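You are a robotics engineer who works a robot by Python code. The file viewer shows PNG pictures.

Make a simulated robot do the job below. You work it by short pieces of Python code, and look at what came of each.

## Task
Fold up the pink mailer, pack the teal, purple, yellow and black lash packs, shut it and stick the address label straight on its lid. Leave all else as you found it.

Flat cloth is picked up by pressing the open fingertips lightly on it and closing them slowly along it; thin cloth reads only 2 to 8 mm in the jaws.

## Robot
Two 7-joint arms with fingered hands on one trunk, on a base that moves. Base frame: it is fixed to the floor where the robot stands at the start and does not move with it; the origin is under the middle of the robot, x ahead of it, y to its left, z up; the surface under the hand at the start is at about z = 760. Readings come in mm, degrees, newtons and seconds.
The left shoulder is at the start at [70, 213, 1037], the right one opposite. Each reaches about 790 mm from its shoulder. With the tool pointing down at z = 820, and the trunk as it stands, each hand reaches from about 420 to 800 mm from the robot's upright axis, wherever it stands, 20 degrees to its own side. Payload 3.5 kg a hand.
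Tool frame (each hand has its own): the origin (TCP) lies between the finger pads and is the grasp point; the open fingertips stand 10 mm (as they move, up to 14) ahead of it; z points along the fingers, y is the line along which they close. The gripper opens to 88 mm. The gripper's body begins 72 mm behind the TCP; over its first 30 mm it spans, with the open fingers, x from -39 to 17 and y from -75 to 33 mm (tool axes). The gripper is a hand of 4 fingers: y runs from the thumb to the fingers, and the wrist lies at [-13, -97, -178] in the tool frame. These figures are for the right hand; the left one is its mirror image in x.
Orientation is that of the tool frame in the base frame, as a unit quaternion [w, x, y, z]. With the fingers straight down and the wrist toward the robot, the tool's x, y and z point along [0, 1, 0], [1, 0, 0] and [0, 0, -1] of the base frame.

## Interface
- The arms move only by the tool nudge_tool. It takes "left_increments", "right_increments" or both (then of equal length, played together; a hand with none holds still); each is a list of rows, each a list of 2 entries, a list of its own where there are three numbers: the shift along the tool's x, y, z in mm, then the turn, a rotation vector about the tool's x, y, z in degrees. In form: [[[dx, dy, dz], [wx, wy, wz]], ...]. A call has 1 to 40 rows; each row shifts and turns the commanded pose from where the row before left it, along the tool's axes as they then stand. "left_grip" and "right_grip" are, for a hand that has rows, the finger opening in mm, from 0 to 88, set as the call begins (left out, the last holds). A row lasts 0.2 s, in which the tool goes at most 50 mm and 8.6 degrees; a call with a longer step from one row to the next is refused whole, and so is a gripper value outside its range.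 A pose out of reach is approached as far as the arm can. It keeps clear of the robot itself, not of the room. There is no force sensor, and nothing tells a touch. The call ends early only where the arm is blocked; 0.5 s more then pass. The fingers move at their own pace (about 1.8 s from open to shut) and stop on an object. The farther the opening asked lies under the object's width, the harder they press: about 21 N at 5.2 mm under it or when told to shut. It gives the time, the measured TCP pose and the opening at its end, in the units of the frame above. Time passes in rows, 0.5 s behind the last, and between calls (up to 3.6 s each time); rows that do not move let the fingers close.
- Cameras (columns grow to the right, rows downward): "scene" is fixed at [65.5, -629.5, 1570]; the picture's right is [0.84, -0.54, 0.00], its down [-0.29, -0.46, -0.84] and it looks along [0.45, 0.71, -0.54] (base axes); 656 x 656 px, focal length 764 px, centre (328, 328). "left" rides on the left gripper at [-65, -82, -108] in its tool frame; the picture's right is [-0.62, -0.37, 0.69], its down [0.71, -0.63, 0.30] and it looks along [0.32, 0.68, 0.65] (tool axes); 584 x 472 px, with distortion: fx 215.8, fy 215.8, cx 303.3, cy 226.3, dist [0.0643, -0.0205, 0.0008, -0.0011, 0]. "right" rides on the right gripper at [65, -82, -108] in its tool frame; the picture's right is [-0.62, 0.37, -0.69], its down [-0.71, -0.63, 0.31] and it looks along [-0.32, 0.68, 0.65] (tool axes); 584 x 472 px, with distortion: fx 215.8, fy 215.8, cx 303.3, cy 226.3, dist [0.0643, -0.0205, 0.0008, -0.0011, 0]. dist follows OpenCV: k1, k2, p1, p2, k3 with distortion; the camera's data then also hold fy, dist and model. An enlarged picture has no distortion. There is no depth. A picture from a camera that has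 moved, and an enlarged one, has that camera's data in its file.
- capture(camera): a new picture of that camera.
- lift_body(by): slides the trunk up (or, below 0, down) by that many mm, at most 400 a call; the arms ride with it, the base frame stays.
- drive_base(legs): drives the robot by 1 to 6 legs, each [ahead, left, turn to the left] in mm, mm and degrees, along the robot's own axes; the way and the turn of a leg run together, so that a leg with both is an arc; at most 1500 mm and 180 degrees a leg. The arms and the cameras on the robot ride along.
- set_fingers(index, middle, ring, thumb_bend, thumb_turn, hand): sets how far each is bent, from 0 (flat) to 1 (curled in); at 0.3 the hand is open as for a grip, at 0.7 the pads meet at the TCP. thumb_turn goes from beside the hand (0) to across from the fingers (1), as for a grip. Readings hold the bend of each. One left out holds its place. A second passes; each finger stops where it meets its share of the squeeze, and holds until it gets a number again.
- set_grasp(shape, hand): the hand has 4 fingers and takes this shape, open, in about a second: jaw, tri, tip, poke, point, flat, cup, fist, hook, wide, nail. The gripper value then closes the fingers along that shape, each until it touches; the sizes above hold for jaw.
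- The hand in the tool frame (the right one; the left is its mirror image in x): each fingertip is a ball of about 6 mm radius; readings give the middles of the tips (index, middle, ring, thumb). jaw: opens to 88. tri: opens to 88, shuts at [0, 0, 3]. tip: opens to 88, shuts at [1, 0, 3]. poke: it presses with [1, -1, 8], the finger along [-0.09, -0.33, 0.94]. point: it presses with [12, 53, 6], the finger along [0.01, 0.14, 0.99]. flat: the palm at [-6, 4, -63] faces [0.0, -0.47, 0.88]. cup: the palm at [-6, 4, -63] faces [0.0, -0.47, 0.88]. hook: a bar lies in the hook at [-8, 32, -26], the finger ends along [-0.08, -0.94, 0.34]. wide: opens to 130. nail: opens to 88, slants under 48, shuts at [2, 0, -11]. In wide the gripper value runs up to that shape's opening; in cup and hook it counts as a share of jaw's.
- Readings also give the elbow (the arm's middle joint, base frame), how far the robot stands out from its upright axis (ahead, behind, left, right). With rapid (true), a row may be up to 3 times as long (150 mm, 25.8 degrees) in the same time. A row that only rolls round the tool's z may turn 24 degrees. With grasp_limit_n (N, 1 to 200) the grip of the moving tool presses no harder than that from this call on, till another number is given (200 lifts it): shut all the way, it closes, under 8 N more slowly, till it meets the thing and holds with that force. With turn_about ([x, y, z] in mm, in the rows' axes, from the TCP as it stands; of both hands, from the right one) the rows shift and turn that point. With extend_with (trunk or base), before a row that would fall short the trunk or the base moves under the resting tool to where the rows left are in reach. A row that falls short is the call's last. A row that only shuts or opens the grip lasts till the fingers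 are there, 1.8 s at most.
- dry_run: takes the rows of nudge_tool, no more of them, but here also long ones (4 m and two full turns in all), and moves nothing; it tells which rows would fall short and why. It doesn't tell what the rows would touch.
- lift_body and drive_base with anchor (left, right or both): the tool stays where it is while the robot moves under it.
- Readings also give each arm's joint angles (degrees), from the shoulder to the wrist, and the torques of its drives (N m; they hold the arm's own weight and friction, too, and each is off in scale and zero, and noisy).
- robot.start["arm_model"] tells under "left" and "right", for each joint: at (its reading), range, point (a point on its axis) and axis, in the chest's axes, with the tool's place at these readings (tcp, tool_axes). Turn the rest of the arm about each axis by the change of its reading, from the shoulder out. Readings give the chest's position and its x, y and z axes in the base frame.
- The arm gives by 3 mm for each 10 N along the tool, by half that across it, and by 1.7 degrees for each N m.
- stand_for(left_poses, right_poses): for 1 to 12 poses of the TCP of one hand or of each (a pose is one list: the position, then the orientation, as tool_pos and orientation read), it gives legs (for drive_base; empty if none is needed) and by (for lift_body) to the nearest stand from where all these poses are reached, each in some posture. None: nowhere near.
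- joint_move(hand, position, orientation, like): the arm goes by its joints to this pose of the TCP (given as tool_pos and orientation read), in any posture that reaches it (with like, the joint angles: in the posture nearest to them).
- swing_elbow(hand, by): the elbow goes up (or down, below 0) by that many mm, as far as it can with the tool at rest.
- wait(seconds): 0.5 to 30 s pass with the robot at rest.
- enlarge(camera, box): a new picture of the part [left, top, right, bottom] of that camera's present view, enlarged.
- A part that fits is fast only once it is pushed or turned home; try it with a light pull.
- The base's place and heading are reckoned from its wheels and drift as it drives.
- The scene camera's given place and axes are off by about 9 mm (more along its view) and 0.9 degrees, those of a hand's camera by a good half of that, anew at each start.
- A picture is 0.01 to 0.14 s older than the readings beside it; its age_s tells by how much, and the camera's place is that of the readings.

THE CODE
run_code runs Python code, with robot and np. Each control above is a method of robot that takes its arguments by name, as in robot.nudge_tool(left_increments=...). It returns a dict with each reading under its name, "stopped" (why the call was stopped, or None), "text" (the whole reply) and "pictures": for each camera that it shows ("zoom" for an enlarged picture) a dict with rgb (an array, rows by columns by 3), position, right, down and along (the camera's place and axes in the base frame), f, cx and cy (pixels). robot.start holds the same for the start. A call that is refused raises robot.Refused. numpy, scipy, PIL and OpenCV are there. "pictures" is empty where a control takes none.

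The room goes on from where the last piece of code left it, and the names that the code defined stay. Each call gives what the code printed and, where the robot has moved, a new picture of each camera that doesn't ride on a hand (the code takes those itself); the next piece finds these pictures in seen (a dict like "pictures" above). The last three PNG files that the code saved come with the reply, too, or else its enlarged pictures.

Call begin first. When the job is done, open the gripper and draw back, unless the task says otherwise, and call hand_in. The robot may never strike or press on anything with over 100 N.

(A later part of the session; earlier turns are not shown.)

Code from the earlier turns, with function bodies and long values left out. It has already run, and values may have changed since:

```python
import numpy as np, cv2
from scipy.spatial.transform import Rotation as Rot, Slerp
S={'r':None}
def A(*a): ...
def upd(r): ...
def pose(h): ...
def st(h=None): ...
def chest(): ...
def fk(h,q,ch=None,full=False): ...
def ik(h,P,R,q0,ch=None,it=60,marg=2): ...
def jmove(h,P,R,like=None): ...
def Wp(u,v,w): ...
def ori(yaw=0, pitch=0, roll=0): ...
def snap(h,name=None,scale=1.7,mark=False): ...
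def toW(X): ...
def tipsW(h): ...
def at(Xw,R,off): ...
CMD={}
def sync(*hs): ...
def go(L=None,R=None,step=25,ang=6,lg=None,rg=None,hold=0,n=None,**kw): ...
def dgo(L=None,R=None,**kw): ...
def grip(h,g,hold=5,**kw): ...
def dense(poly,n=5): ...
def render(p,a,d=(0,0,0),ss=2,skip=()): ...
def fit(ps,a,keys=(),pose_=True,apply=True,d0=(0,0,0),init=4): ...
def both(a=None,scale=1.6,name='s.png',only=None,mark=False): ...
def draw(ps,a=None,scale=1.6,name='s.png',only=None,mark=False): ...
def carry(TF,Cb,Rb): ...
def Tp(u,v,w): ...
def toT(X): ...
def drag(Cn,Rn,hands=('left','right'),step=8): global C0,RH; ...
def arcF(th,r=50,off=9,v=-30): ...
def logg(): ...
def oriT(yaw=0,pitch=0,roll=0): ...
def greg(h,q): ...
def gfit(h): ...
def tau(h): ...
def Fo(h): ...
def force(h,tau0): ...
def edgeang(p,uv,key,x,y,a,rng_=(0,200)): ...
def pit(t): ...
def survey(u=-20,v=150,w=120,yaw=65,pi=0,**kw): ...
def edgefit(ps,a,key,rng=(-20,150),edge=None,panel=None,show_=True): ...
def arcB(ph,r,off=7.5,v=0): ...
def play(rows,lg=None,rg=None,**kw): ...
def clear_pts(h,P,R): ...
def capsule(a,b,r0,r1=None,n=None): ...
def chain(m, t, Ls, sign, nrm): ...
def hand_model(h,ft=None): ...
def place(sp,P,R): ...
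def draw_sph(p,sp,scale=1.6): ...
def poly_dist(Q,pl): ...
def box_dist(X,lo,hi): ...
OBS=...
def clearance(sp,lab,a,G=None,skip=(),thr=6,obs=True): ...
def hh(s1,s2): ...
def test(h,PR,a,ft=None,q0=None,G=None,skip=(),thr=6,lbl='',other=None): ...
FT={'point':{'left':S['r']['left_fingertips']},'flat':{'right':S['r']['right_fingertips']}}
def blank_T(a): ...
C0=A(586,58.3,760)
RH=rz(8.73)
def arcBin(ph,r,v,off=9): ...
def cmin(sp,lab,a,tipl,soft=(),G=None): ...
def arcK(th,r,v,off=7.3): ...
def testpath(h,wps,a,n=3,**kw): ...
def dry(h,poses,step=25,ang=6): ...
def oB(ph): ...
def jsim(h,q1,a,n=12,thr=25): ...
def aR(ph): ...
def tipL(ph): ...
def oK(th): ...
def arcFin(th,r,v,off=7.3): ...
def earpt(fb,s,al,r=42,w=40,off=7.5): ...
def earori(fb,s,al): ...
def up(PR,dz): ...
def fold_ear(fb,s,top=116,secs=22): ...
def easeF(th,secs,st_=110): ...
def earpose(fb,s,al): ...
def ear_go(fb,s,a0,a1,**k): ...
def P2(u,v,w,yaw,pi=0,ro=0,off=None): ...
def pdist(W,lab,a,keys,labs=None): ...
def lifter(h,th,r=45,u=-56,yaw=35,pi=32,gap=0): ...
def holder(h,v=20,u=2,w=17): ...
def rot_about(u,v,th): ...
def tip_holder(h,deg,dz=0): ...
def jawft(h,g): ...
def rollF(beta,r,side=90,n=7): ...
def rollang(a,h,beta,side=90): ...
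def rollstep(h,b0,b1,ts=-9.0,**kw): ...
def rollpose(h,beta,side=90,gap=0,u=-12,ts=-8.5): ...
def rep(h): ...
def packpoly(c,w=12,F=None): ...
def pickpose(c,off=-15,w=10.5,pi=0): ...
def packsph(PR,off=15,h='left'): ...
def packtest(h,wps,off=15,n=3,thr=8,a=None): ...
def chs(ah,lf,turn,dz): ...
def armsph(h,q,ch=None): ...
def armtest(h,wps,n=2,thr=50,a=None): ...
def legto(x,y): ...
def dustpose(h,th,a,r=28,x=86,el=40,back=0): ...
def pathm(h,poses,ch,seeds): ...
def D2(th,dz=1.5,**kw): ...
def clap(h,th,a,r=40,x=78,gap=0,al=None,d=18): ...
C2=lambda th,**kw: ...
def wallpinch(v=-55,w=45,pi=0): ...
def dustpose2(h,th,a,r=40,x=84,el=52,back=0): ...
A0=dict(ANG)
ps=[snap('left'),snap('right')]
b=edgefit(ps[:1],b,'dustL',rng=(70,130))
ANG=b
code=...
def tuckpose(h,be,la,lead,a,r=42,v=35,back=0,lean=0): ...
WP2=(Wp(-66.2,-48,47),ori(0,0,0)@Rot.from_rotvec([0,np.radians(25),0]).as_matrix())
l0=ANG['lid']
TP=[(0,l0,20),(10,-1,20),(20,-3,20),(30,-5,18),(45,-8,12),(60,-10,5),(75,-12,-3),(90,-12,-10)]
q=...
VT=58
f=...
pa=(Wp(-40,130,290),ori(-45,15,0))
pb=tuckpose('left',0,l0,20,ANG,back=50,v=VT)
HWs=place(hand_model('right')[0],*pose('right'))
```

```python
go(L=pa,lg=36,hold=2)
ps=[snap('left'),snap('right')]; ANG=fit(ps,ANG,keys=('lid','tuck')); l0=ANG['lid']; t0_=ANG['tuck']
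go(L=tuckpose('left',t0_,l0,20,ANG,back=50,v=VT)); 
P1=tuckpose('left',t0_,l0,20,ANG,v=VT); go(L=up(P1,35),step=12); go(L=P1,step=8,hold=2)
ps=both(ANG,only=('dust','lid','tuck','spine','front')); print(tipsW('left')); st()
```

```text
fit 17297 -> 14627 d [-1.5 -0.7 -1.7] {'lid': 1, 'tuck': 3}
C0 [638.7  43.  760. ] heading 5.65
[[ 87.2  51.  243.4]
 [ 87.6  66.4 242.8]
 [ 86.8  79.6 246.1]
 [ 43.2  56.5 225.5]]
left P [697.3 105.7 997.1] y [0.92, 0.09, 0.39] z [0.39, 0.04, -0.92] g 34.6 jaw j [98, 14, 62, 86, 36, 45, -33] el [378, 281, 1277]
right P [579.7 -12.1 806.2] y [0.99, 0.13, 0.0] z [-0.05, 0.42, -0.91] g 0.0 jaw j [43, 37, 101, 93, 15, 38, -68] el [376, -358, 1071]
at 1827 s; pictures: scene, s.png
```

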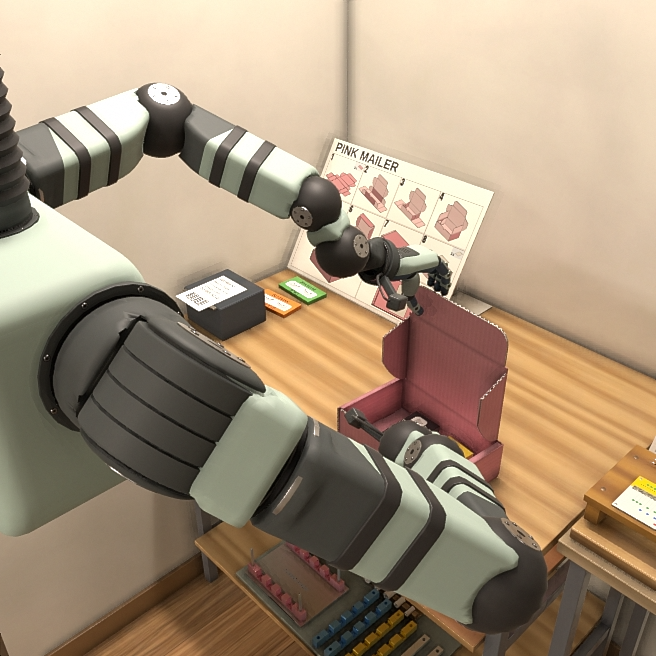

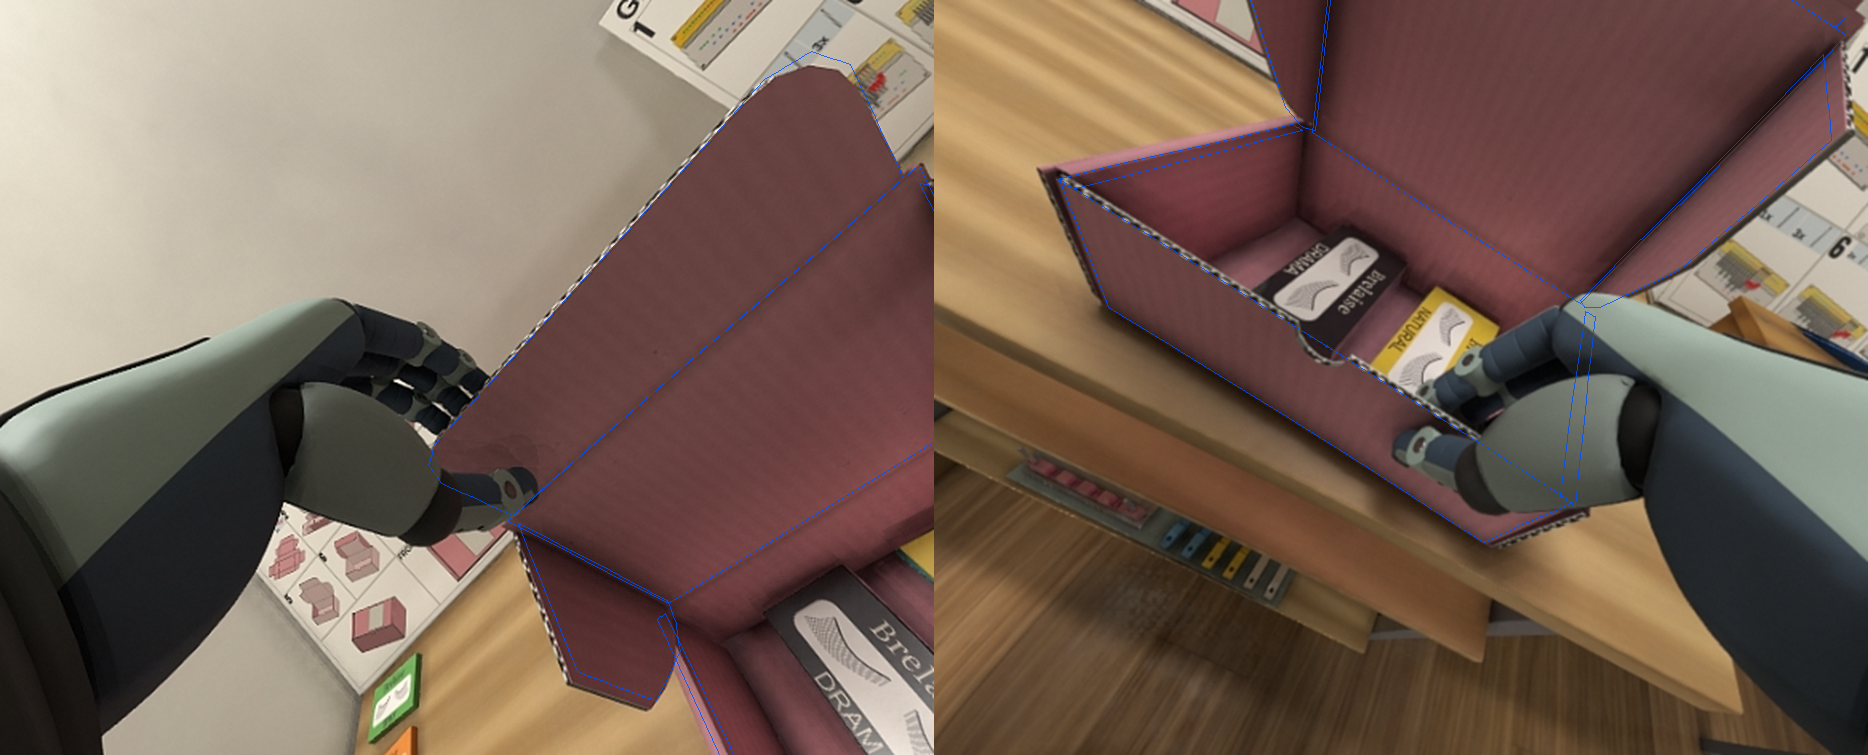

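```python
grip('left',0,hold=7); print(S['r']['left_grip_width'],Fo('left'))
A0=dict(ANG)
for be,la,ld in [(10,0,20),(20,-2,20),(30,-4,18)]:
    go(L=up(tuckpose('left',be,la,ld,A0,v=VT),-1),ang=3,step=6,hold=1); print(be,Fo('left'),Fo('right'),S['r']['left_grip_width'])
ps=[snap('left'),snap('right')]; b=fit(ps,{**ANG,'lid':-4,'tuck':30},keys=('lid','tuck'),apply=False); draw(ps,b,only=('dust','lid','tuck','spine','front'))
```

```text
0.0 [1.2 0.7 1.7]
10 [ 3.1  0.6 -0.4] [ 2.   2.1 -7.8] 0.0
20 [ 2.4 -0.7 -2.4] [ 0.7  1.8 -6.4] 0.0
30 [ 2.7 -0.1 -3.4] [ 2.8  3.3 -9.5] 0.0
fit 14555 -> 10519 d [-0.4  3.  -1.4] {'lid': 2, 'tuck': 17}
at 1833 s; pictures: scene, s.png
```

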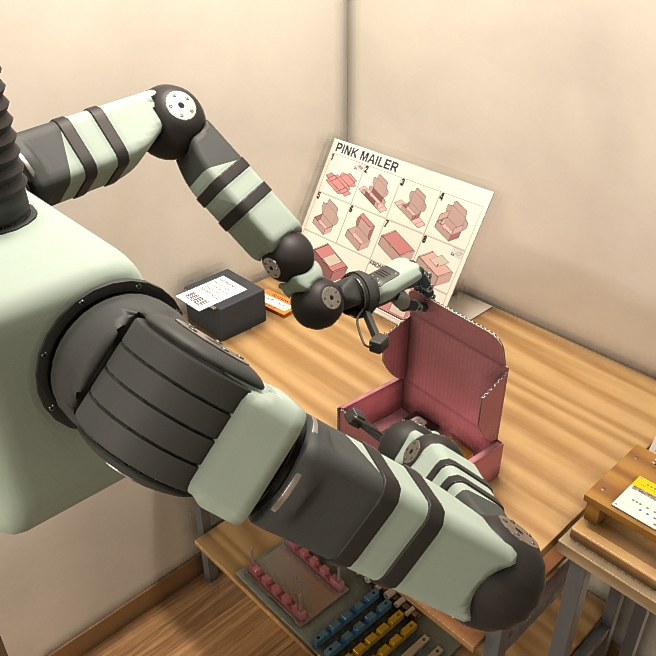

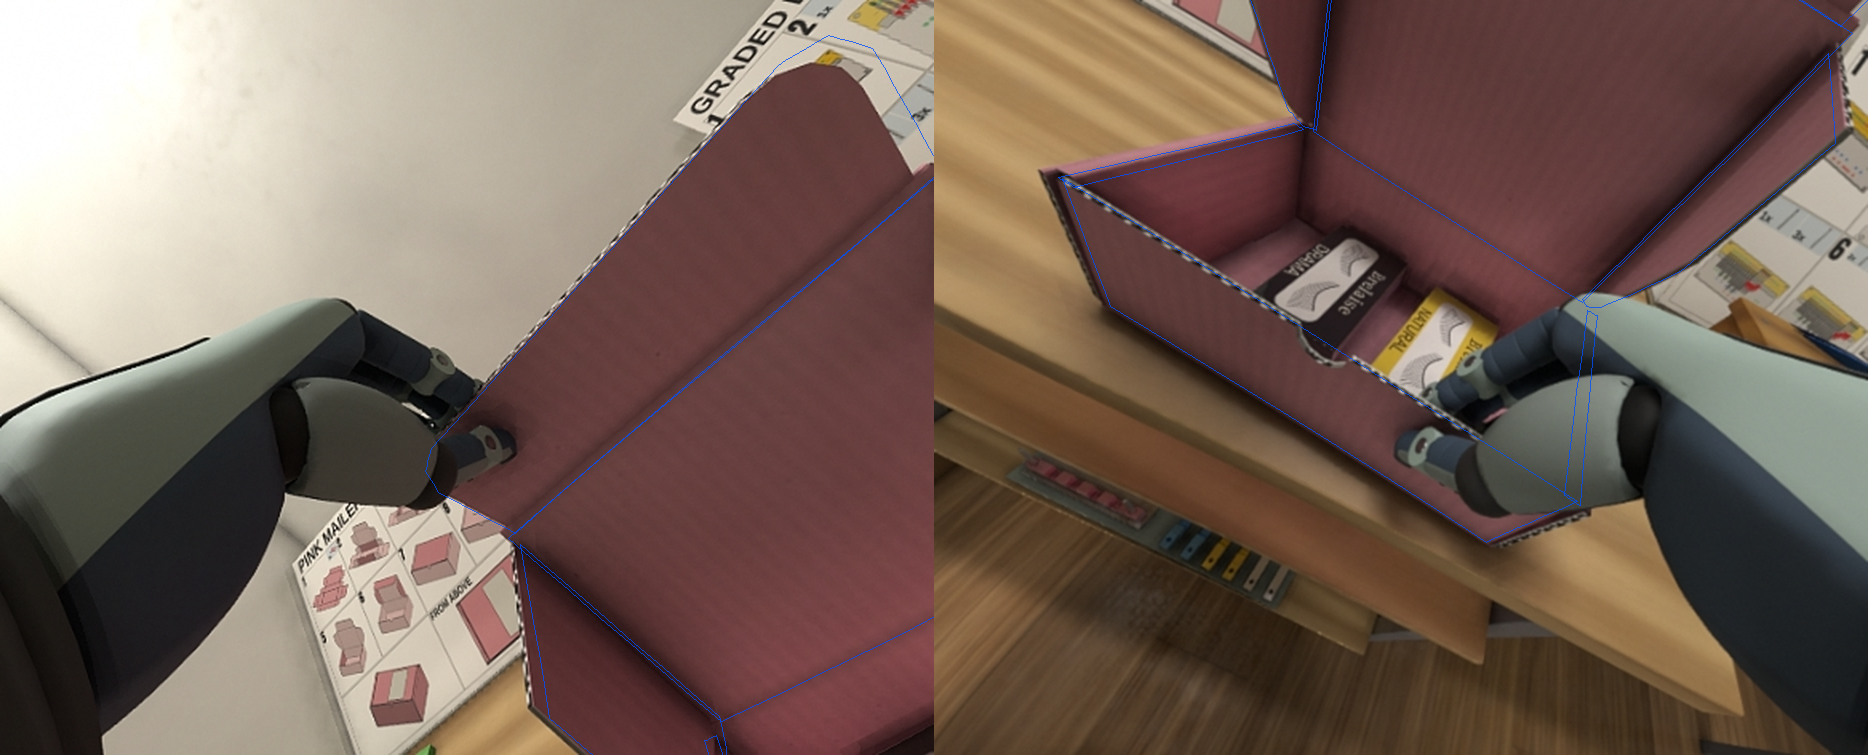

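```python
for be,la,ld in [(30,-4,16),(40,-6,12),(50,-8,8),(60,-10,2)]:
    go(L=up(tuckpose('left',be,la,ld,A0,v=VT),-4),ang=3,step=5,hold=1); f=Fo('left'); print(be,f,Fo('right'),S['r']['left_grip_width'])
    if np.linalg.norm(f)>18: break
ps=[snap('left'),snap('right')]; b=fit(ps,{**ANG,'lid':la,'tuck':be},keys=('lid','tuck'),apply=False); draw(ps,b,only=('dust','lid','tuck','spine','front')); st()
```

```text
30 [ 0.3 -0.6 -6.4] [-1.6 -0.3 -3.5] 0.0
40 [ 0.6 -1.1 -7.6] [-0.6  0.3 -4.9] 0.0
50 [ 0.6 -1.  -9.6] [-0.2  1.1 -6.1] 0.0
60 [-0.4 -1.4 -9. ] [-1.5 -0.7 -3.4] 0.0
fit 14829 -> 10192 d [ 0.   2.5 -0.6] {'lid': -7, 'tuck': 51}
left P [691.6 105.5 981.1] y [0.61, 0.06, 0.79] z [0.78, 0.08, -0.62] g 0.0 jaw j [97, 1, 28, 88, -3, 78, -32] el [391, 225, 1265]
right P [581.2 -10.5 805.5] y [0.99, 0.13, 0.01] z [-0.05, 0.42, -0.91] g 0.0 jaw j [43, 37, 101, 92, 14, 38, -69] el [377, -354, 1071]
at 1836 s; pictures: scene, s.png
```

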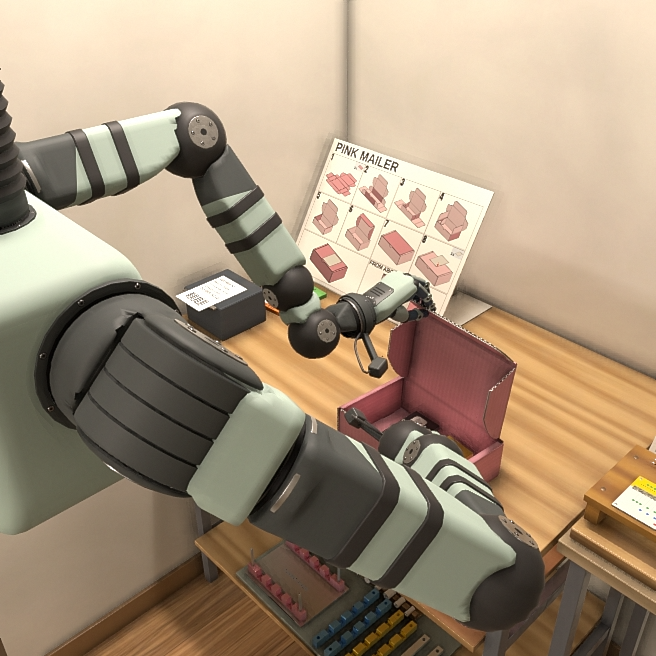

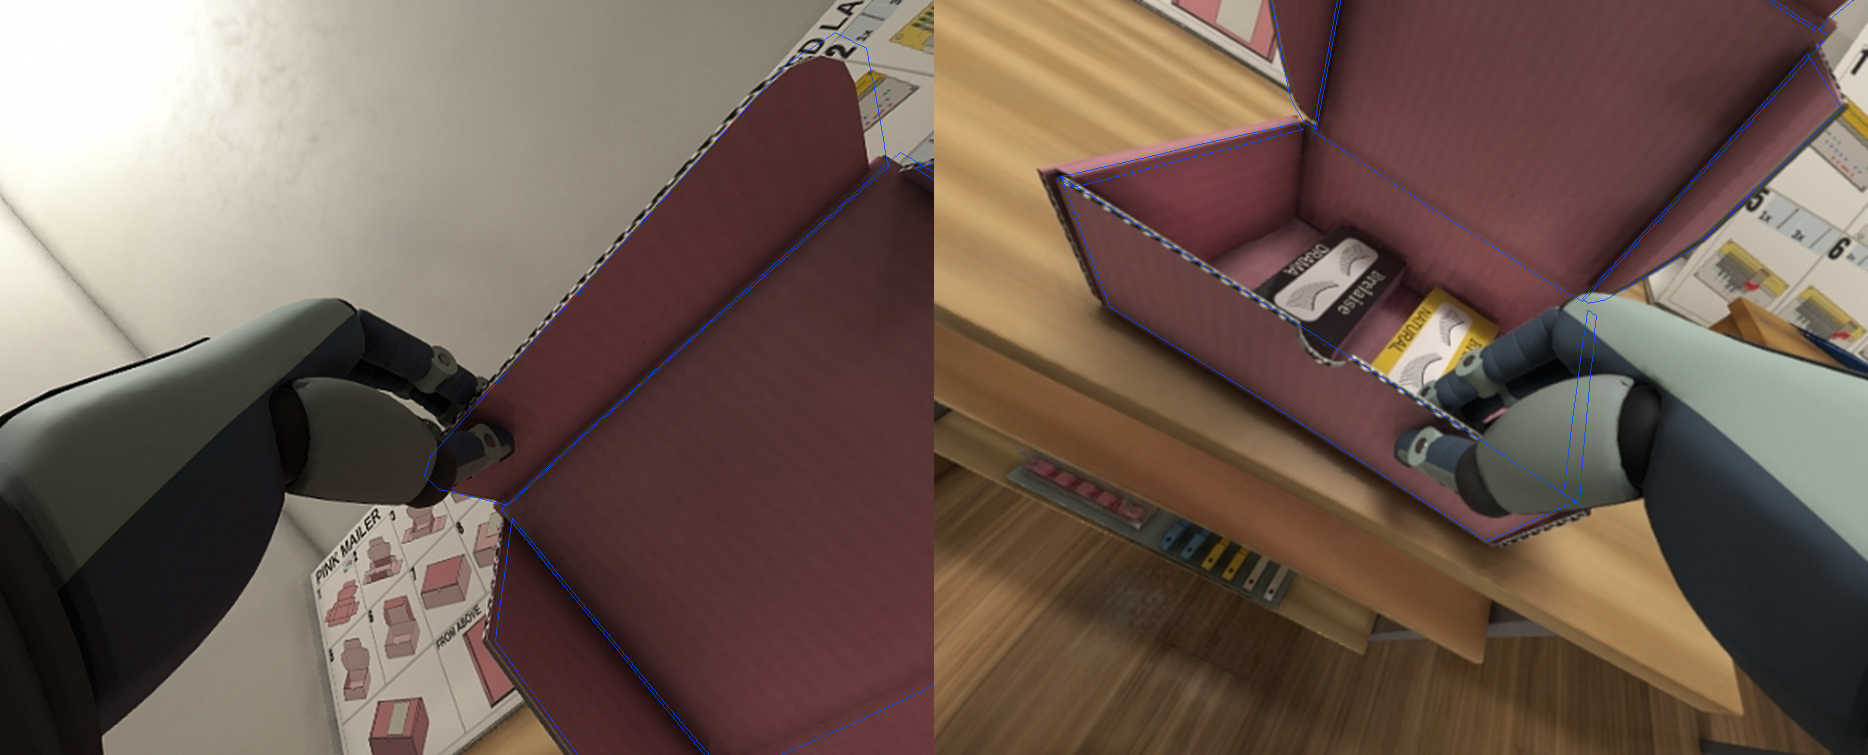

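```python
for be,la,ld in [(70,-10,-3),(80,-10,-10),(90,-10,-16)]:
    go(L=up(tuckpose('left',be,la,ld,A0,v=VT),-4),ang=3,step=5,hold=1); f=Fo('left'); print(be,f,Fo('right'),S['r']['left_grip_width'])
    if np.linalg.norm(f)>18: break
ps=[snap('left'),snap('right')]; b=fit(ps,{**ANG,'lid':la,'tuck':be},keys=('lid','tuck'),apply=False); draw(ps,b,only=('dust','lid','tuck','spine','front')); st()
upd(robot.wait(seconds=18)); print(Fo('left'))
```

```text
70 [ 0.4  0.7 -7.6] [-0.9 -0.4 -4.3] 0.0
80 [-0.8 -2.4 -7.1] [-1.   0.8 -4. ] 0.0
90 [ -0.   -1.2 -10.3] [ 0.7  1.7 -7.2] 0.0
fit 12226 -> 9648 d [ 0.   4.2 -0.1] {'lid': -3, 'tuck': 86}
left P [681.8 106.  961.8] y [0.44, 0.04, 0.9] z [0.89, 0.09, -0.44] g 0.0 jaw j [89, -8, 16, 79, -8, 92, -25] el [395, 184, 1221]
right P [581.3 -10.7 805.6] y [0.99, 0.13, 0.01] z [-0.05, 0.42, -0.9] g 0.0 jaw j [43, 37, 101, 92, 14, 38, -69] el [380, -353, 1074]
[-0.6 -0.6 -9.4]
at 1857 s; pictures: scene, s.png
```

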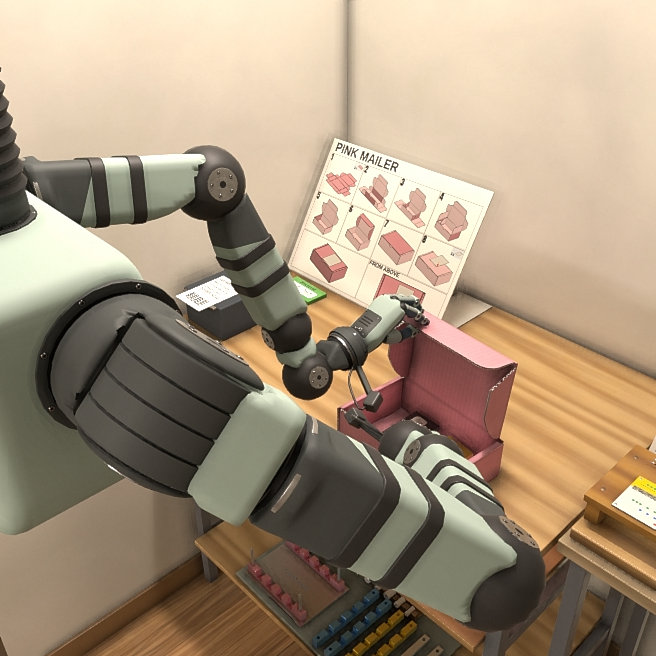

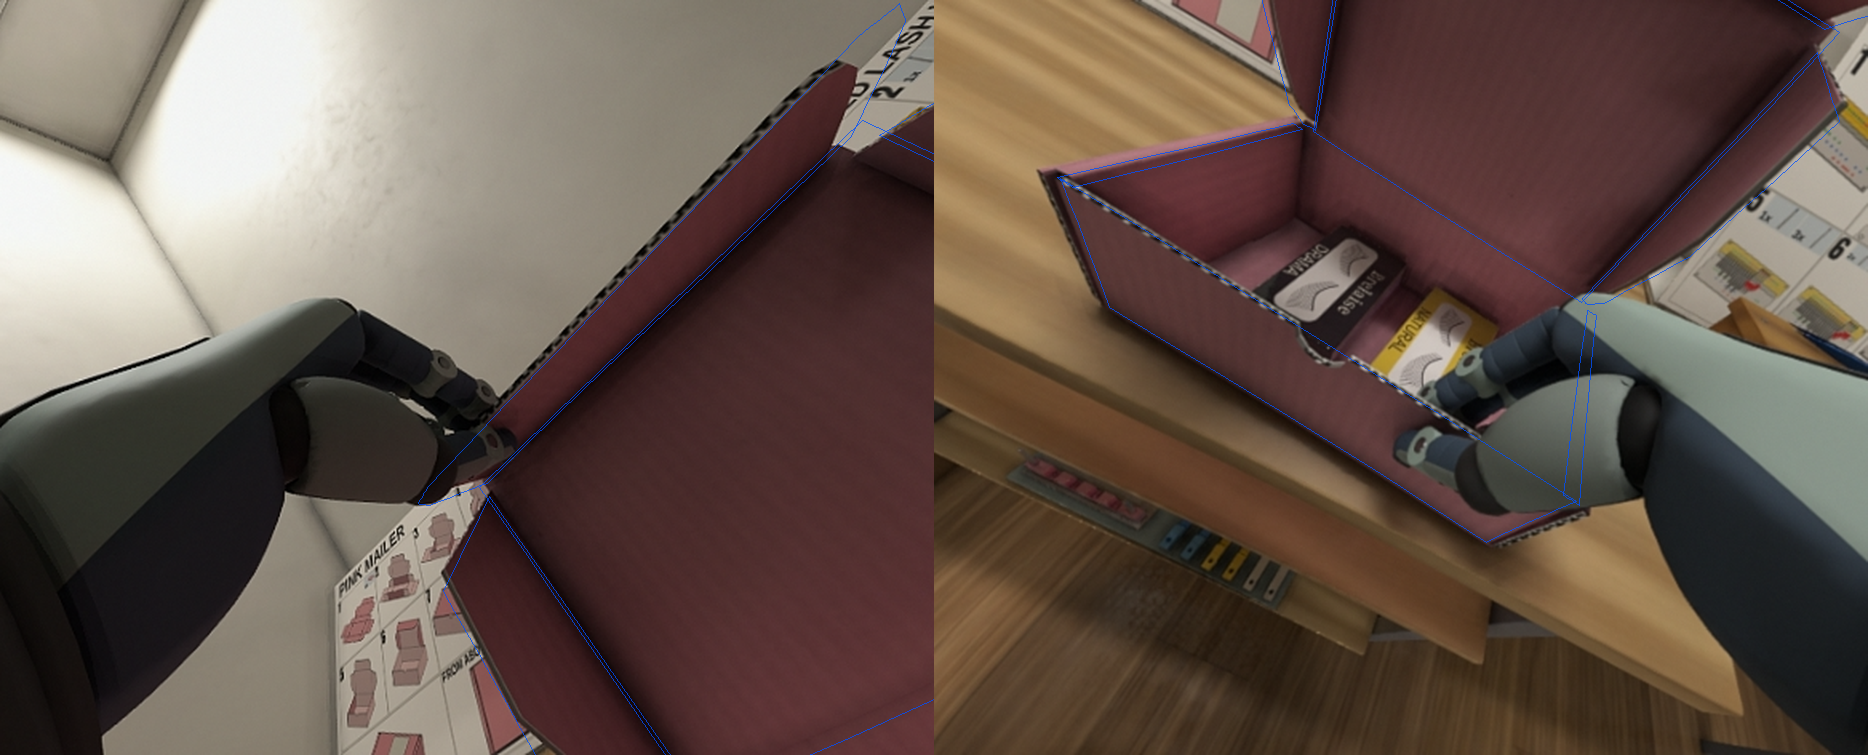

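```python
for be,la,ld in [(78,-6,-10),(68,0,-6),(66,8,-10)]:
    go(L=up(tuckpose('left',be,la,ld,A0,v=VT),-2),ang=3,step=5,hold=1); print(be,Fo('left'))
grip('left',30,hold=4)
go(L=tuckpose('left',66,8,-10,A0,v=VT,back=55),step=12)
a={**ANG,'lid':4,'tuck':66}
pa=(Wp(-60,150,240),ori(-45,10,0)); pb=(Wp(-50,200,170),ori(-55,0,0))
testpath('left',[pa,pb],a,n=3,thr=15,other=HWs)
go(L=[pa,pb],hold=2)
grip('right',20,hold=3); go(R=up(CMD['right'],60),step=12)
go(R=[(Wp(-100,-150,150),ori(35,0,0)),(Wp(-50,-200,170),ori(55,0,0))],hold=2)
ps=[snap('left'),snap('right')]; ANG=fit(ps,a,keys=('lid','tuck')); ANG=fit(ps,ANG,keys=('lid','tuck','back'))
b=edgefit(ps[:1],ANG,'dustL',rng=(70,110)); b=edgefit(ps[1:],b,'dustR',rng=(70,110)); b=edgefit(ps,b,'front',rng=(75,110)); ANG=b; draw(ps,ANG); print(toT(C0))
```

```text
78 [-0.3 -1.  -3. ]
68 [-0.4  0.2 -1.2]
66 [-1.4  0.  -2.9]
0.3 l e0 m2 [114, -21, 2, 117, 9, 87, 11] {} hh 81
0.7 l e48 m2 [103, -21, -5, 116, 82, 104, 83] {} hh 158
1.0 l e99 m2 [100, -21, -16, 118, 82, 113, 87] {} hh 180
1.3 l e107 m2 [93, -21, -24, 110, 82, 113, 91] {} hh 188
1.7 l e27 m2 [57, -21, -105, 70, 82, 113, 157] {} hh 198
2.0 l e8 m2 [54, -21, -107, 73, 76, 113, 148] {} hh 210
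NOTE ['left hand out of reach, approached as far as the arm can: row 5 (row 5: joint 2 at its end (1 is at the shoulder); short by 3.0 mm and 3.0 degrees)']
Traceback (most recent call last):
  File "code199", line 9, in <module>
    go(L=[pa,pb],hold=2)
    ~~^^^^^^^^^^^^^^^^^^
RuntimeError: stopped: None
at 1868 s; pictures: scene
```

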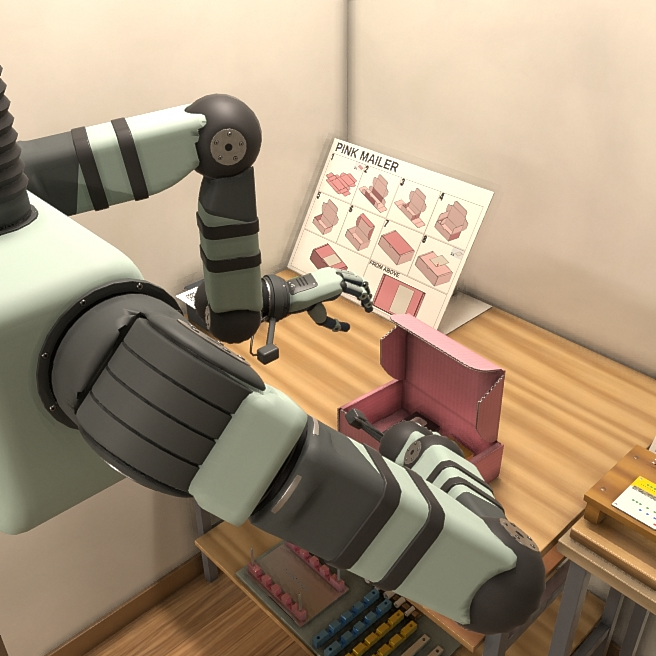

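```python
st(); print(toW(pose('left')[0]))
P,R=CMD['left']
for nm,w in (('pitch',[(P,ori(-10,15,0)),pb]),('left',[(P+RH@A(0,90,0),ori(-10,40,0)),pb]),('down',[(P+RH@A(0,80,-40),ori(-30,20,0)),pb])):
    print(nm); testpath('left',w,a,n=2,thr=15,other=HWs); dry('left',w)
```

```text
left P [581.2 129.7 994.4] y [0.7, -0.2, 0.68] z [0.68, -0.06, -0.73] g 31.1 jaw j [106, -22, 10, 114, 80, 86, 71] el [384, 121, 1301]
right P [580.3 -13.1 805.3] y [0.99, 0.13, 0.0] z [-0.05, 0.42, -0.91] g 0.0 jaw j [43, 37, 102, 92, 14, 38, -69] el [376, -357, 1072]
[-48.7  92.  234.4]
pitch
0.5 l e0 m3 [125, -20, 0, 119, -11, 62, -2] {} hh 104
1.0 l e0 m8 [131, -15, 7, 116, -2, 38, 3] {} hh 122
1.5 l e0 m18 [122, -5, -11, 105, -37, 20, -37] {} hh 174
2.0 l e0 m26 [111, 3, -19, 83, -51, -6, -51] {} hh 210
left hand would fall short: row 1, 2, 3, 4, 5, 6, 7, 8, 9, 10 (row 1: joint 2 at its end (1 is at the shoulder); short by 0.0 mm and 7.0 degrees; another posture of the arm reaches the last pose; with extend_with the robot looks for a place from which the rows are in reach)
left
0.5 l e0 m2 [104, -21, 2, 114, 82, 87, 83] {} hh 123
1.0 l e1 m2 [102, -21, -7, 114, 82, 88, 94] {} hh 157
1.5 l e46 m2 [85, -21, -37, 99, 82, 113, 109] {} hh 210
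2.0 l e7 m2 [54, -21, -107, 73, 76, 113, 148] {} hh 210
left hand would fall short: row 3, 4, 5, 6, 7, 8, 9, 10 (row 3: joint 2, 5 at its end (1 is at the shoulder); short by 7.0 mm and 6.0 degrees; another posture of the arm reaches the last pose; with extend_with the robot looks for a place from which the rows are in reach)
down
0.5 l e33 m2 [99, -21, -5, 112, 82, 98, 85] {} hh 141
1.0 l e53 m2 [86, -21, -33, 99, 82, 113, 110] {} hh 190
1.5 l e30 m2 [51, -21, -107, 75, 82, 101, 161] {} hh 206
2.0 l e7 m2 [54, -21, -107, 73, 76, 113, 148] {} hh 210
left hand would fall short: row 1, 2, 3, 4, 5, 6, 7, 8 (row 1: joint 2, 5 at its end (1 is at the shoulder); short by 19.0 mm and 6.0 degrees; another posture of the arm reaches the last pose; with extend_with the robot looks for a place from which the rows are in reach)
at 1868 s; pictures: scene
```

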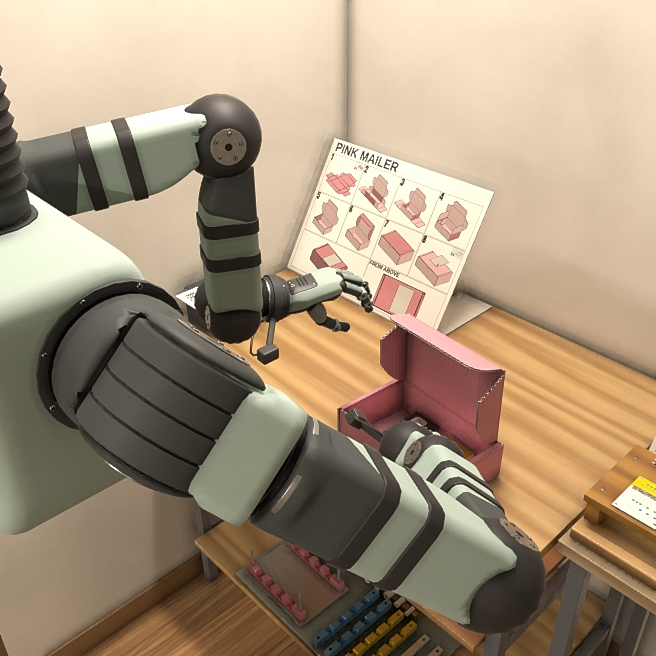

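```python
def jcheck(h,PR,like,a=None,n=10,thr=60,other=None):
    q0=np.array(S['r'][h+'_joint angles']); q1,e=ik(h,*PR,like); print('target',np.round(q1).astype(int).tolist(),round(e,1)); hs,lab=hand_model(h)
    for t in np.linspace(0,1,n+1)[1:]:
        q=q0+(q1-q0)*t; P,R=fk(h,q); W=place(hs,P,R); sp=armsph(h,q)
        c=clearance(np.r_[W,sp],np.r_[lab,['arm']*len(sp)],a or ANG,thr=thr); print('%.1f'%t,toW(P).round(),dict(list(c.items())[:3]),'' if other is None else 'hh %.0f'%hh(np.r_[W,sp],other))
    return q1
RA=np.r_[place(hand_model('right')[0],*pose('right')),armsph('right',S['r']['right_joint angles'])]
pj=(Wp(-80,190,260),ori(-40,10,0))
q1=jcheck('left',pj,[110,48,55,107,18,0,-78],a,other=RA)
```

```text
target [114, 58, 51, 113, 21, 2, -82] 0.1
0.1 [-42. 149. 226.] {} hh 102
0.2 [-47. 197. 207.] {} hh 115
0.3 [-62. 231. 186.] {} hh 127
0.4 [-81. 248. 167.] {} hh 136
0.5 [-98. 249. 154.] {} hh 143
0.6 [-109.  239.  150.] {} hh 151
0.7 [-111.  222.  159.] {} hh 167
0.8 [-106.  205.  180.] {} hh 192
0.9 [-94. 193. 215.] {} hh 204
1.0 [-80. 190. 260.] {} hh 215
at 1868 s; pictures: none, as the robot has not moved
```

```python
jmove('left',*pj,like=q1); sync('left'); go(L=pb)
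grip('right',20,hold=3); go(R=up(CMD['right'],60),step=12)
go(R=[(Wp(-100,-150,150),ori(35,0,0)),(Wp(-50,-200,170),ori(55,0,0))],hold=2); st()
ps=[snap('left'),snap('right')]; ANG=fit(ps,a,keys=('lid','tuck')); ANG=fit(ps,ANG,keys=('lid','tuck','back'))
b=edgefit(ps[:1],ANG,'dustL',rng=(70,110)); b=edgefit(ps[1:],b,'dustR',rng=(70,110)); b=edgefit(ps,b,'front',rng=(75,110)); ANG=b; draw(ps,ANG); print(toT(C0))
```

```text
left P [567.8 237.3 932.2] y [0.65, -0.76, -0.0] z [-0.0, -0.0, -1.0] g 31.1 jaw j [105, 42, 44, 90, 16, -16, -93] el [293, 402, 1290]
right P [ 607.5 -161.   930.4] y [0.49, 0.87, -0.0] z [-0.0, 0.0, -1.0] g 21.2 jaw j [65, 58, 107, 98, 51, 3, -108] el [382, -442, 1182]
fit 13447 -> 13147 d [ 0.  -1.4 -0.3] {'lid': 4, 'tuck': 67}
C0 [638.9  41.6 760. ] heading 5.38
fit 13147 -> 13147 d [-0. -0.  0.] {'lid': 4, 'tuck': 67, 'back': 89}
C0 [638.9  41.6 760. ] heading 5.38
dustL 88.0 each [88.] [10.1]
dustR 87.5 each [87.5] [8.5]
front 91.5 each [90.5 93. ] [15.4 15.5]
[-51.3 -17.5   0. ]
at 1880 s; pictures: scene, s.png
```

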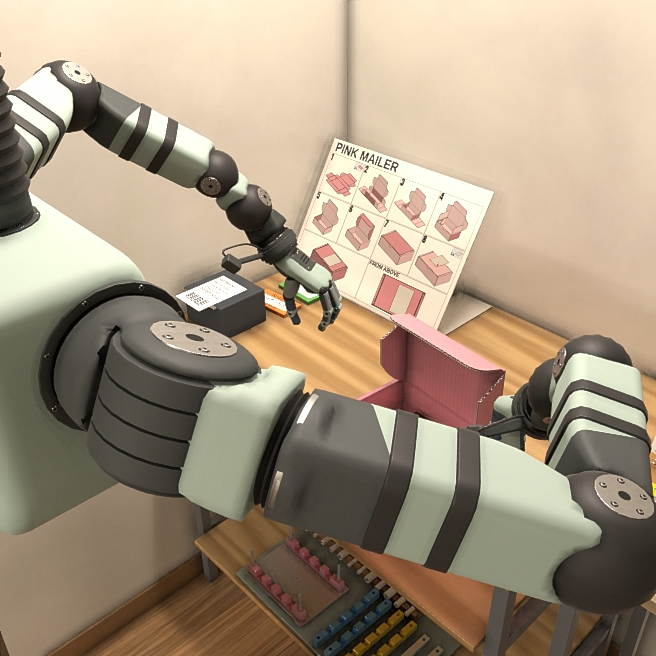

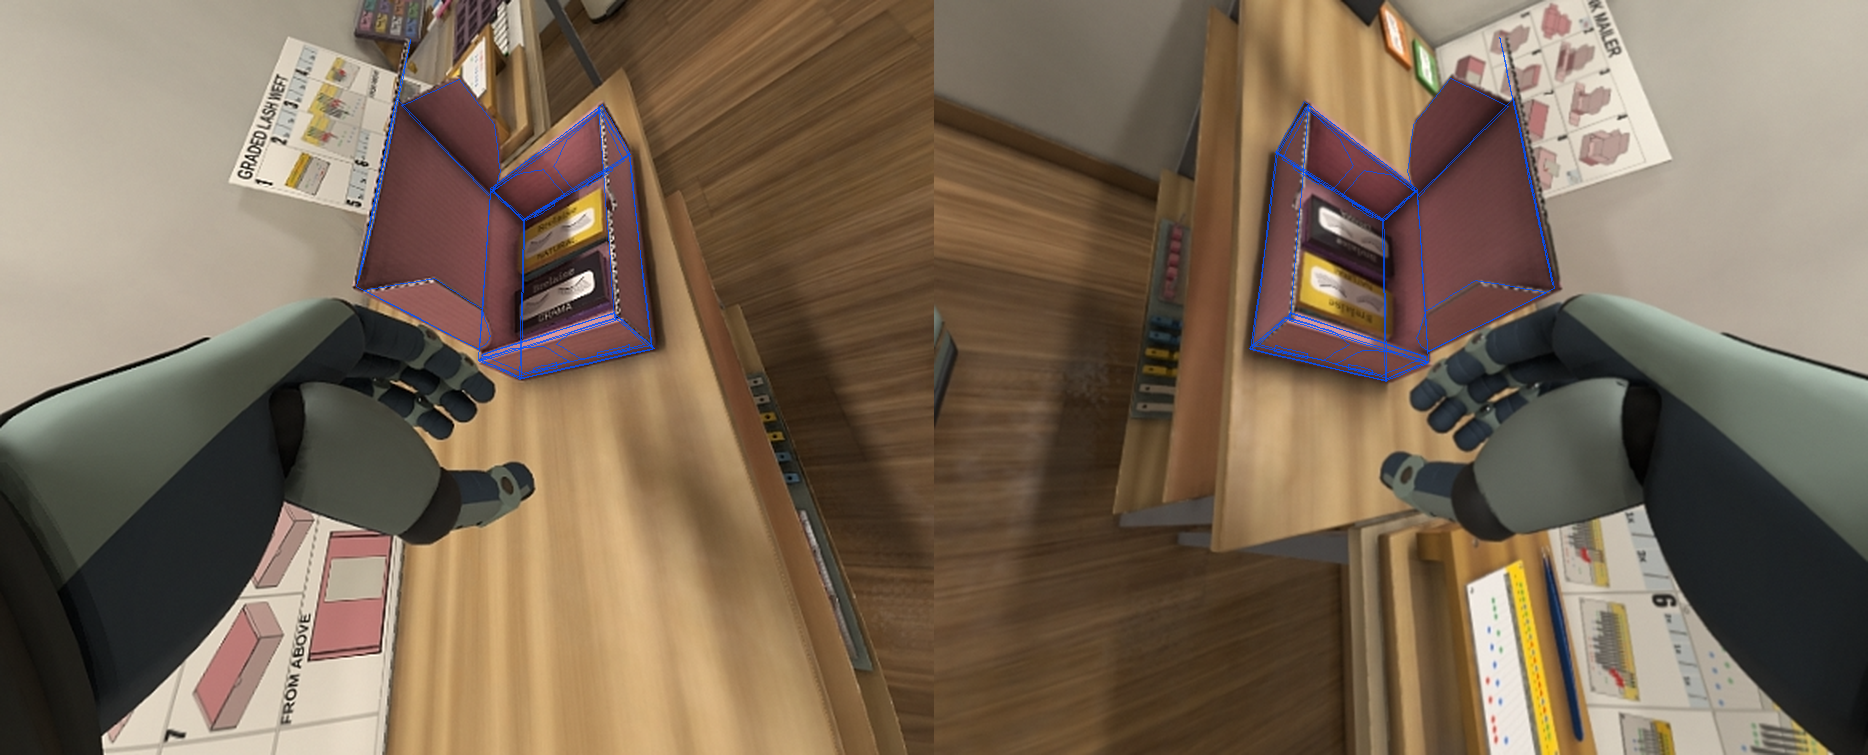

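```python
code='''
def backstop(gap=0,v=20,w=30,d=15,al=2):
    al=np.radians(al); d=np.radians(d)
    f=A(-np.sin(al)*np.cos(d),-np.cos(al)*np.cos(d),-np.sin(d)); p=A(-np.cos(al),np.sin(al),0)
    y=0.8*f-0.6*p; z=0.6*f+0.8*p; R=RH@np.c_[np.cross(y,z),y,z]
    return at(A(68.5+6.5+gap,v,w),R,FT['flat']['left'][1])
def shutpose(la,be,a,g=55,v=45,gap=0,fgap=3,pmin=-20,r=None,yaw=0):
    T=blank_T({**a,'lid':la,'tuck':be}); ab=a['back']-90+la+be
    p0=pmin+(ab-70)*0.25
    if r is None: r=46-7*np.radians(ab-70-(p0-pmin))
    X=(T['tuck']@A(257.5+r,v,1.2-8-gap,1))[:3]; Li=np.linalg.inv(T['lid'])
    for pi in np.arange(p0,60,0.5):
        F=X+(g+12)*A(np.cos(np.radians(pi)),0,np.sin(np.radians(pi))); l=Li@np.r_[F,1]
        if 1.2-l[2]-7>=fgap: break
    R=ori(yaw,pi,0); return at(X,R,(0,-(g/2+6),2.5)),pi,r
'''
open('/workdir/lib27.py','w').write(code); exec(code)
SP=[(4,67),(6,78),(12,85),(25,88),(40,90),(52,96),(58,104),(65,107),(71,107)]
c,Cm=chest(); print(toT(c))
seedsL=[[90,50,50,70,0,-50,-60],[60,46,91,65,12,-48,-33],[80,40,60,50,0,-70,-90]]; seedsR=[[105,48,47,101,-1,1,-41],[60,40,90,100,30,40,-60],[100,20,50,100,30,30,-20]]
pl=[backstop(20),backstop()]; pr=[shutpose(la,be,ANG)[0] for la,be in SP]
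for ah,lf,dz in ((60,40,-60),(100,40,-60),(100,40,-120),(100,80,-60),(140,60,-60),(60,80,-120),(100,100,-100)):
    ch=chs(ah,lf,0,dz); m1,q1=pathm('left',pl,ch,seedsL); m2,q2=pathm('right',pr,ch,seedsR); print(ah,lf,dz,'L',round(m1),q1[-1],'R',round(m2),q2[0],q2[-1])
```

```text
[-622.7    2.1  491.4]
60 40 -60 L -53 [64, 10, 67, 25, 0, -83, -32] R 2 [110, -2, 57, 63, 63, -17, -18] [97, -21, 38, 101, 82, 50, 55]
100 40 -60 L -24 [62, 9, 66, 25, 0, -84, -33] R -17 [113, 4, 61, 78, 65, -11, -10] [99, -21, 39, 109, 82, 49, 60]
100 40 -120 L 0 [66, 5, 66, 17, 0, -92, -29] R -14 [125, 1, 54, 80, 59, -23, -6] [113, -21, 45, 118, 82, 41, 63]
100 80 -60 L -27 [62, 5, 66, 25, 0, -81, -32] R -13 [100, 14, 84, 78, 82, 5, -21] [101, -21, 33, 114, 82, 50, 67]
140 60 -60 L 2 [57, -1, 65, 8, 0, -92, -34] R -34 [103, 14, 81, 90, 82, 4, -9] [102, -21, 38, 119, 82, 48, 67]
60 80 -120 L -32 [69, 6, 68, 25, 0, -83, -26] R 2 [118, 5, 57, 67, 66, -22, -21] [110, -16, 40, 116, 82, 47, 60]
100 100 -100 L -7 [66, 5, 67, 28, 0, -79, -28] R -10 [119, 13, 60, 86, 65, -14, -13] [110, -21, 34, 124, 82, 48, 73]
at 1880 s; pictures: none, as the robot has not moved
```

```python
res=[]
pl=[backstop(20,v=10),backstop(v=10)]; pr=[shutpose(la,be,ANG,v=30)[0] for la,be in SP[::2]]
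for ah in (60,110,150):
  for lf in (60,140,220):
    for turn in (-20,-35):
      for dz in (-30,-110):
        ch=chs(ah,lf,turn,dz); m1,q1=pathm('left',pl,ch,seedsL[:2]); m2,q2=pathm('right',pr,ch,seedsR[:2]); res.append((round(min(m1,m2)),ah,lf,turn,dz,round(m1),q1[-1],round(m2),q2[0],q2[-1]))
for r_ in sorted(res,key=lambda t:-t[0])[:10]: print(r_)
```

```text
(20, 110, 220, -20, -110, 31, [65, 21, 75, 46, 0, -61, -27], 20, [122, 0, 47, 71, 49, -29, -28], [110, 10, 35, 124, 25, 68, -13])
(13, 150, 220, -20, -110, 47, [65, 27, 73, 63, -1, -51, -27], 13, [126, 6, 50, 86, 49, -23, -23], [106, 12, 42, 131, 48, 76, 4])
(10, 110, 140, -20, -30, 10, [53, 15, 76, 20, 0, -79, -36], 13, [112, -10, 50, 67, 49, -20, -21], [91, -9, 42, 106, 56, 72, 16])
(9, 110, 140, -20, -110, 46, [66, 34, 73, 58, 0, -62, -30], 9, [121, -10, 52, 68, 52, -29, -21], [106, -14, 46, 117, 73, 61, 38])
(7, 150, 220, -20, -30, 7, [54, 13, 75, 33, -3, -64, -32], 20, [116, 6, 48, 86, 46, -13, -23], [100, -3, 17, 120, 1, 79, -18])
(7, 150, 220, -35, -30, 50, [47, 40, 89, 59, 3, -52, -41], 7, [111, -16, 50, 63, 44, -24, -30], [99, -10, 24, 109, -7, 68, -34])
(7, 150, 220, -35, -110, 64, [61, 50, 75, 80, -7, -44, -27], 7, [121, -16, 52, 64, 47, -33, -30], [110, -2, 38, 121, 15, 65, -23])
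(2, 60, 140, -20, -110, 11, [63, 21, 75, 27, 0, -79, -27], 2, [116, -21, 37, 44, 44, -45, -23], [109, -10, 44, 108, 50, 57, 13])
(2, 150, 140, -20, -30, 36, [55, 28, 72, 48, -6, -63, -34], 2, [92, 2, 90, 73, 81, 12, -35], [79, 6, 56, 113, 59, 86, -2])
(-1, 110, 60, -20, -30, -1, [46, 16, 79, 4, -30, -95, -13], 3, [90, -20, 95, 39, 81, 15, -48], [74, -6, 64, 98, 59, 81, -10])
at 1880 s; pictures: none, as the robot has not moved
```

```python
code=code[:code.index('def shutpose')]+'''
def shutpose(la,be,a,g=55,v=30,gap=0,fgap=3,pmin=-15,r=None,yaw=15,lean=20):
    T=blank_T({**a,'lid':la,'tuck':be}); ab=a['back']-90+la+be
    p0=pmin+(ab-70)*0.25
    if r is None: r=46-7*np.radians(ab-70-(p0-pmin))
    X=(T['tuck']@A(257.5+r,v,1.2-8-gap,1))[:3]; Li=np.linalg.inv(T['lid']); ft=jawft('right',g)
    for pi in np.arange(p0,60,0.5):
        R=ori(yaw,pi,0)@Rot.from_rotvec([0,np.radians(lean),0]).as_matrix(); PR=at(X,R,ft[3])
        F=toW(PR[0]+ft[:3]@R.T); l=np.c_[F,np.ones(3)]@Li.T
        if (1.2-l[:,2]-7).min()>=fgap: break
    return PR,pi,r
'''
open('/workdir/lib27.py','w').write(code); exec(code)
res=[]
pr=[shutpose(la,be,ANG)[0] for la,be in SP[::2]]
for ah in (110,140):
  for lf in (80,140,200):
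    for turn in (-15,-25):
      for dz in (-50,-110):
        ch=chs(ah,lf,turn,dz); m1,q1=pathm('left',pl,ch,seedsL[:2]); m2,q2=pathm('right',pr,ch,seedsR[:2]); res.append((round(min(m1,m2)),ah,lf,turn,dz,round(m1),q1[-1],round(m2),q2[0],q2[-1]))
for r_ in sorted(res,key=lambda t:-t[0])[:8]: print(r_)
```

```text
(31, 140, 200, -25, -50, 40, [57, 29, 75, 52, -6, -57, -30], 31, [112, 9, 51, 80, 28, -23, -31], [81, 33, 40, 109, -35, 23, -87])
(27, 110, 200, -25, -110, 47, [64, 33, 76, 58, -1, -57, -27], 27, [116, 4, 52, 69, 31, -34, -31], [91, 34, 45, 113, -24, 24, -78])
(25, 140, 140, -25, -50, 48, [56, 38, 74, 58, -7, -60, -33], 25, [112, 2, 55, 80, 30, -20, -26], [81, 22, 38, 110, -40, 33, -87])
(24, 140, 80, -15, -50, 36, [59, 29, 70, 49, -3, -69, -35], 24, [114, 9, 56, 91, 33, -11, -17], [80, 16, 29, 114, -59, 48, -92])
(24, 140, 200, -25, -110, 57, [60, 38, 86, 68, 13, -50, -38], 24, [119, 9, 53, 80, 31, -29, -29], [89, 39, 44, 119, -26, 26, -84])
(23, 110, 80, -15, -110, 40, [67, 33, 71, 55, 2, -69, -32], 23, [119, 6, 57, 82, 35, -22, -18], [92, 21, 37, 120, -39, 50, -79])
(23, 140, 140, -25, -110, 58, [59, 47, 85, 74, 13, -53, -41], 23, [119, 3, 57, 81, 33, -26, -23], [88, 27, 44, 120, -30, 37, -83])
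(22, 140, 140, -15, -50, 27, [58, 21, 71, 43, -3, -67, -33], 22, [115, 17, 52, 93, 31, -13, -23], [77, 35, 37, 117, -48, 35, -97])
at 1880 s; pictures: none, as the robot has not moved
```

```python
pL=(Tp(-20,330,200),oriT(-60,5,0)); pR=(Tp(-120,-170,200),oriT(30,0,0))
testpath('left',[pL],ANG,n=2,thr=40); testpath('right',[pR],ANG,n=2,thr=40)
go(L=pL,R=pR,hold=1)
upd(robot.swing_elbow(hand='right',by=80)); sync()
r=upd(robot.drive_base(legs=[[60,180,0],[0,0,-22]],anchor='both')); print(r['stopped'],r['robot x, y, heading'],toT(chest()[0])); sync(); st()
```

```text
0.5 l e0 m67 [103, 44, 42, 75, 13, -31, -99] {} 
1.0 l e0 m51 [98, 42, 43, 53, 9, -50, -102] {} 
0.5 r e0 m32 [66, 57, 108, 104, 52, 14, -94] {} 
1.0 r e0 m27 [67, 54, 109, 109, 57, 24, -78] {} 
stopped in leg 1: the robot was blocked (the scanner: something stands in an arm's way); the commanded pose is now the measured one [91.2, 92.8, 10.6] [-581.6  128.8  486.4]
left P [609.5 392.6 961.5] y [0.64, -0.76, 0.08] z [0.05, -0.07, -1.0] g 31.1 jaw j [107, 44, 44, 85, 13, -24, -94] el [304, 543, 1293]
right P [ 598.9 -117.7  959. ] y [0.76, 0.65, 0.0] z [0.0, 0.0, -1.0] g 21.2 jaw j [104, 77, 61, 114, 38, 7, -86] el [339, -363, 1253]
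STOPPED stopped in leg 1: the robot was blocked (the scanner: something stands in an arm's way); the commanded pose is now the measured one
at 1890 s; pictures: scene
```

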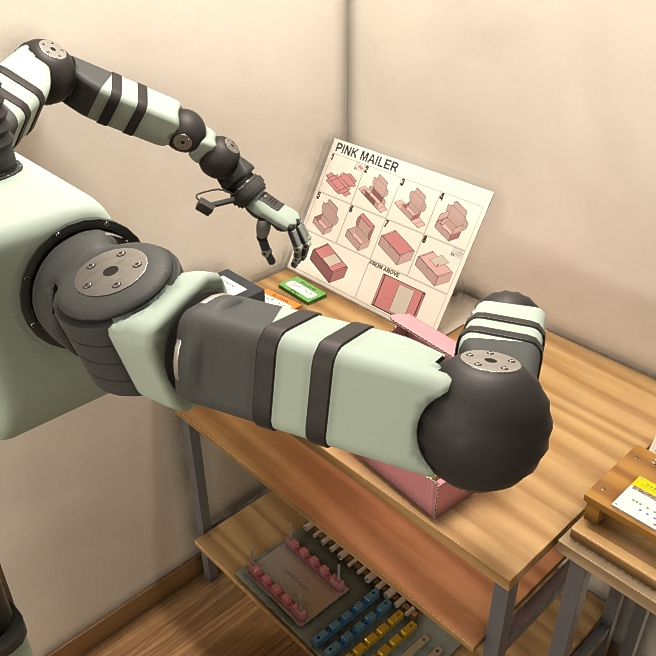

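```python
c,Cm=chest(); print(toT(S['r']['left_elbow']),Fo('left'))
OBS['lwall']=((-900,600,-700),(500,700,900))
for ah,lf,turn,dz in ((70,0,-20,-100),(85,0,-20,-70),(85,0,-25,-70),(85,-30,-20,-80),(100,0,-25,-50)):
    ch=chs(ah,lf,turn,dz); m1,q1=pathm('left',pl,ch,seedsL[:2]); m2,q2=pathm('right',pr,ch,seedsR[:2])
    q0,_=ik('left',*CMD['left'],S['r']['left_joint angles'],ch)
    print(ah,lf,turn,dz,'L',round(m1),q1[-1],'el',toT(fk('left',q1[-1],ch,True)[2][3]).round(),'el park',toT(fk('left',q0,ch,True)[2][3]).round(),'R',round(m2),q2[0],q2[-1])
```

```text
[-293.9  534.4  532.8] [ 0.1  0.1 -0.2]
70 0 -20 -100 L 47 [65, 35, 73, 58, 0, -63, -31] el [-112.  368.  270.] el park [-274.  581.  347.] R 25 [117, 5, 56, 78, 33, -26, -23] [89, 27, 42, 117, -32, 39, -80]
85 0 -20 -70 L 44 [61, 33, 72, 56, -3, -63, -32] el [-104.  361.  281.] el park [-275.  583.  356.] R 25 [115, 7, 55, 83, 32, -20, -23] [84, 26, 39, 115, -40, 38, -87]
85 0 -25 -70 L 50 [57, 42, 83, 62, 11, -60, -43] el [-94. 373. 284.] el park [-270.  566.  327.] R 22 [114, 0, 56, 76, 31, -23, -24] [85, 20, 40, 112, -36, 37, -82]
85 -30 -20 -80 L 47 [60, 39, 80, 60, 14, -64, -45] el [-108.  360.  279.] el park [-282.  554.  338.] R 25 [116, 3, 57, 82, 33, -20, -20] [87, 19, 37, 116, -41, 45, -83]
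100 0 -25 -50 L 51 [54, 41, 83, 61, 9, -59, -44] el [-85. 371. 292.] el park [-275.  568.  338.] R 24 [112, 1, 56, 81, 31, -19, -24] [81, 20, 38, 111, -41, 36, -86]
at 1890 s; pictures: none, as the robot has not moved
```

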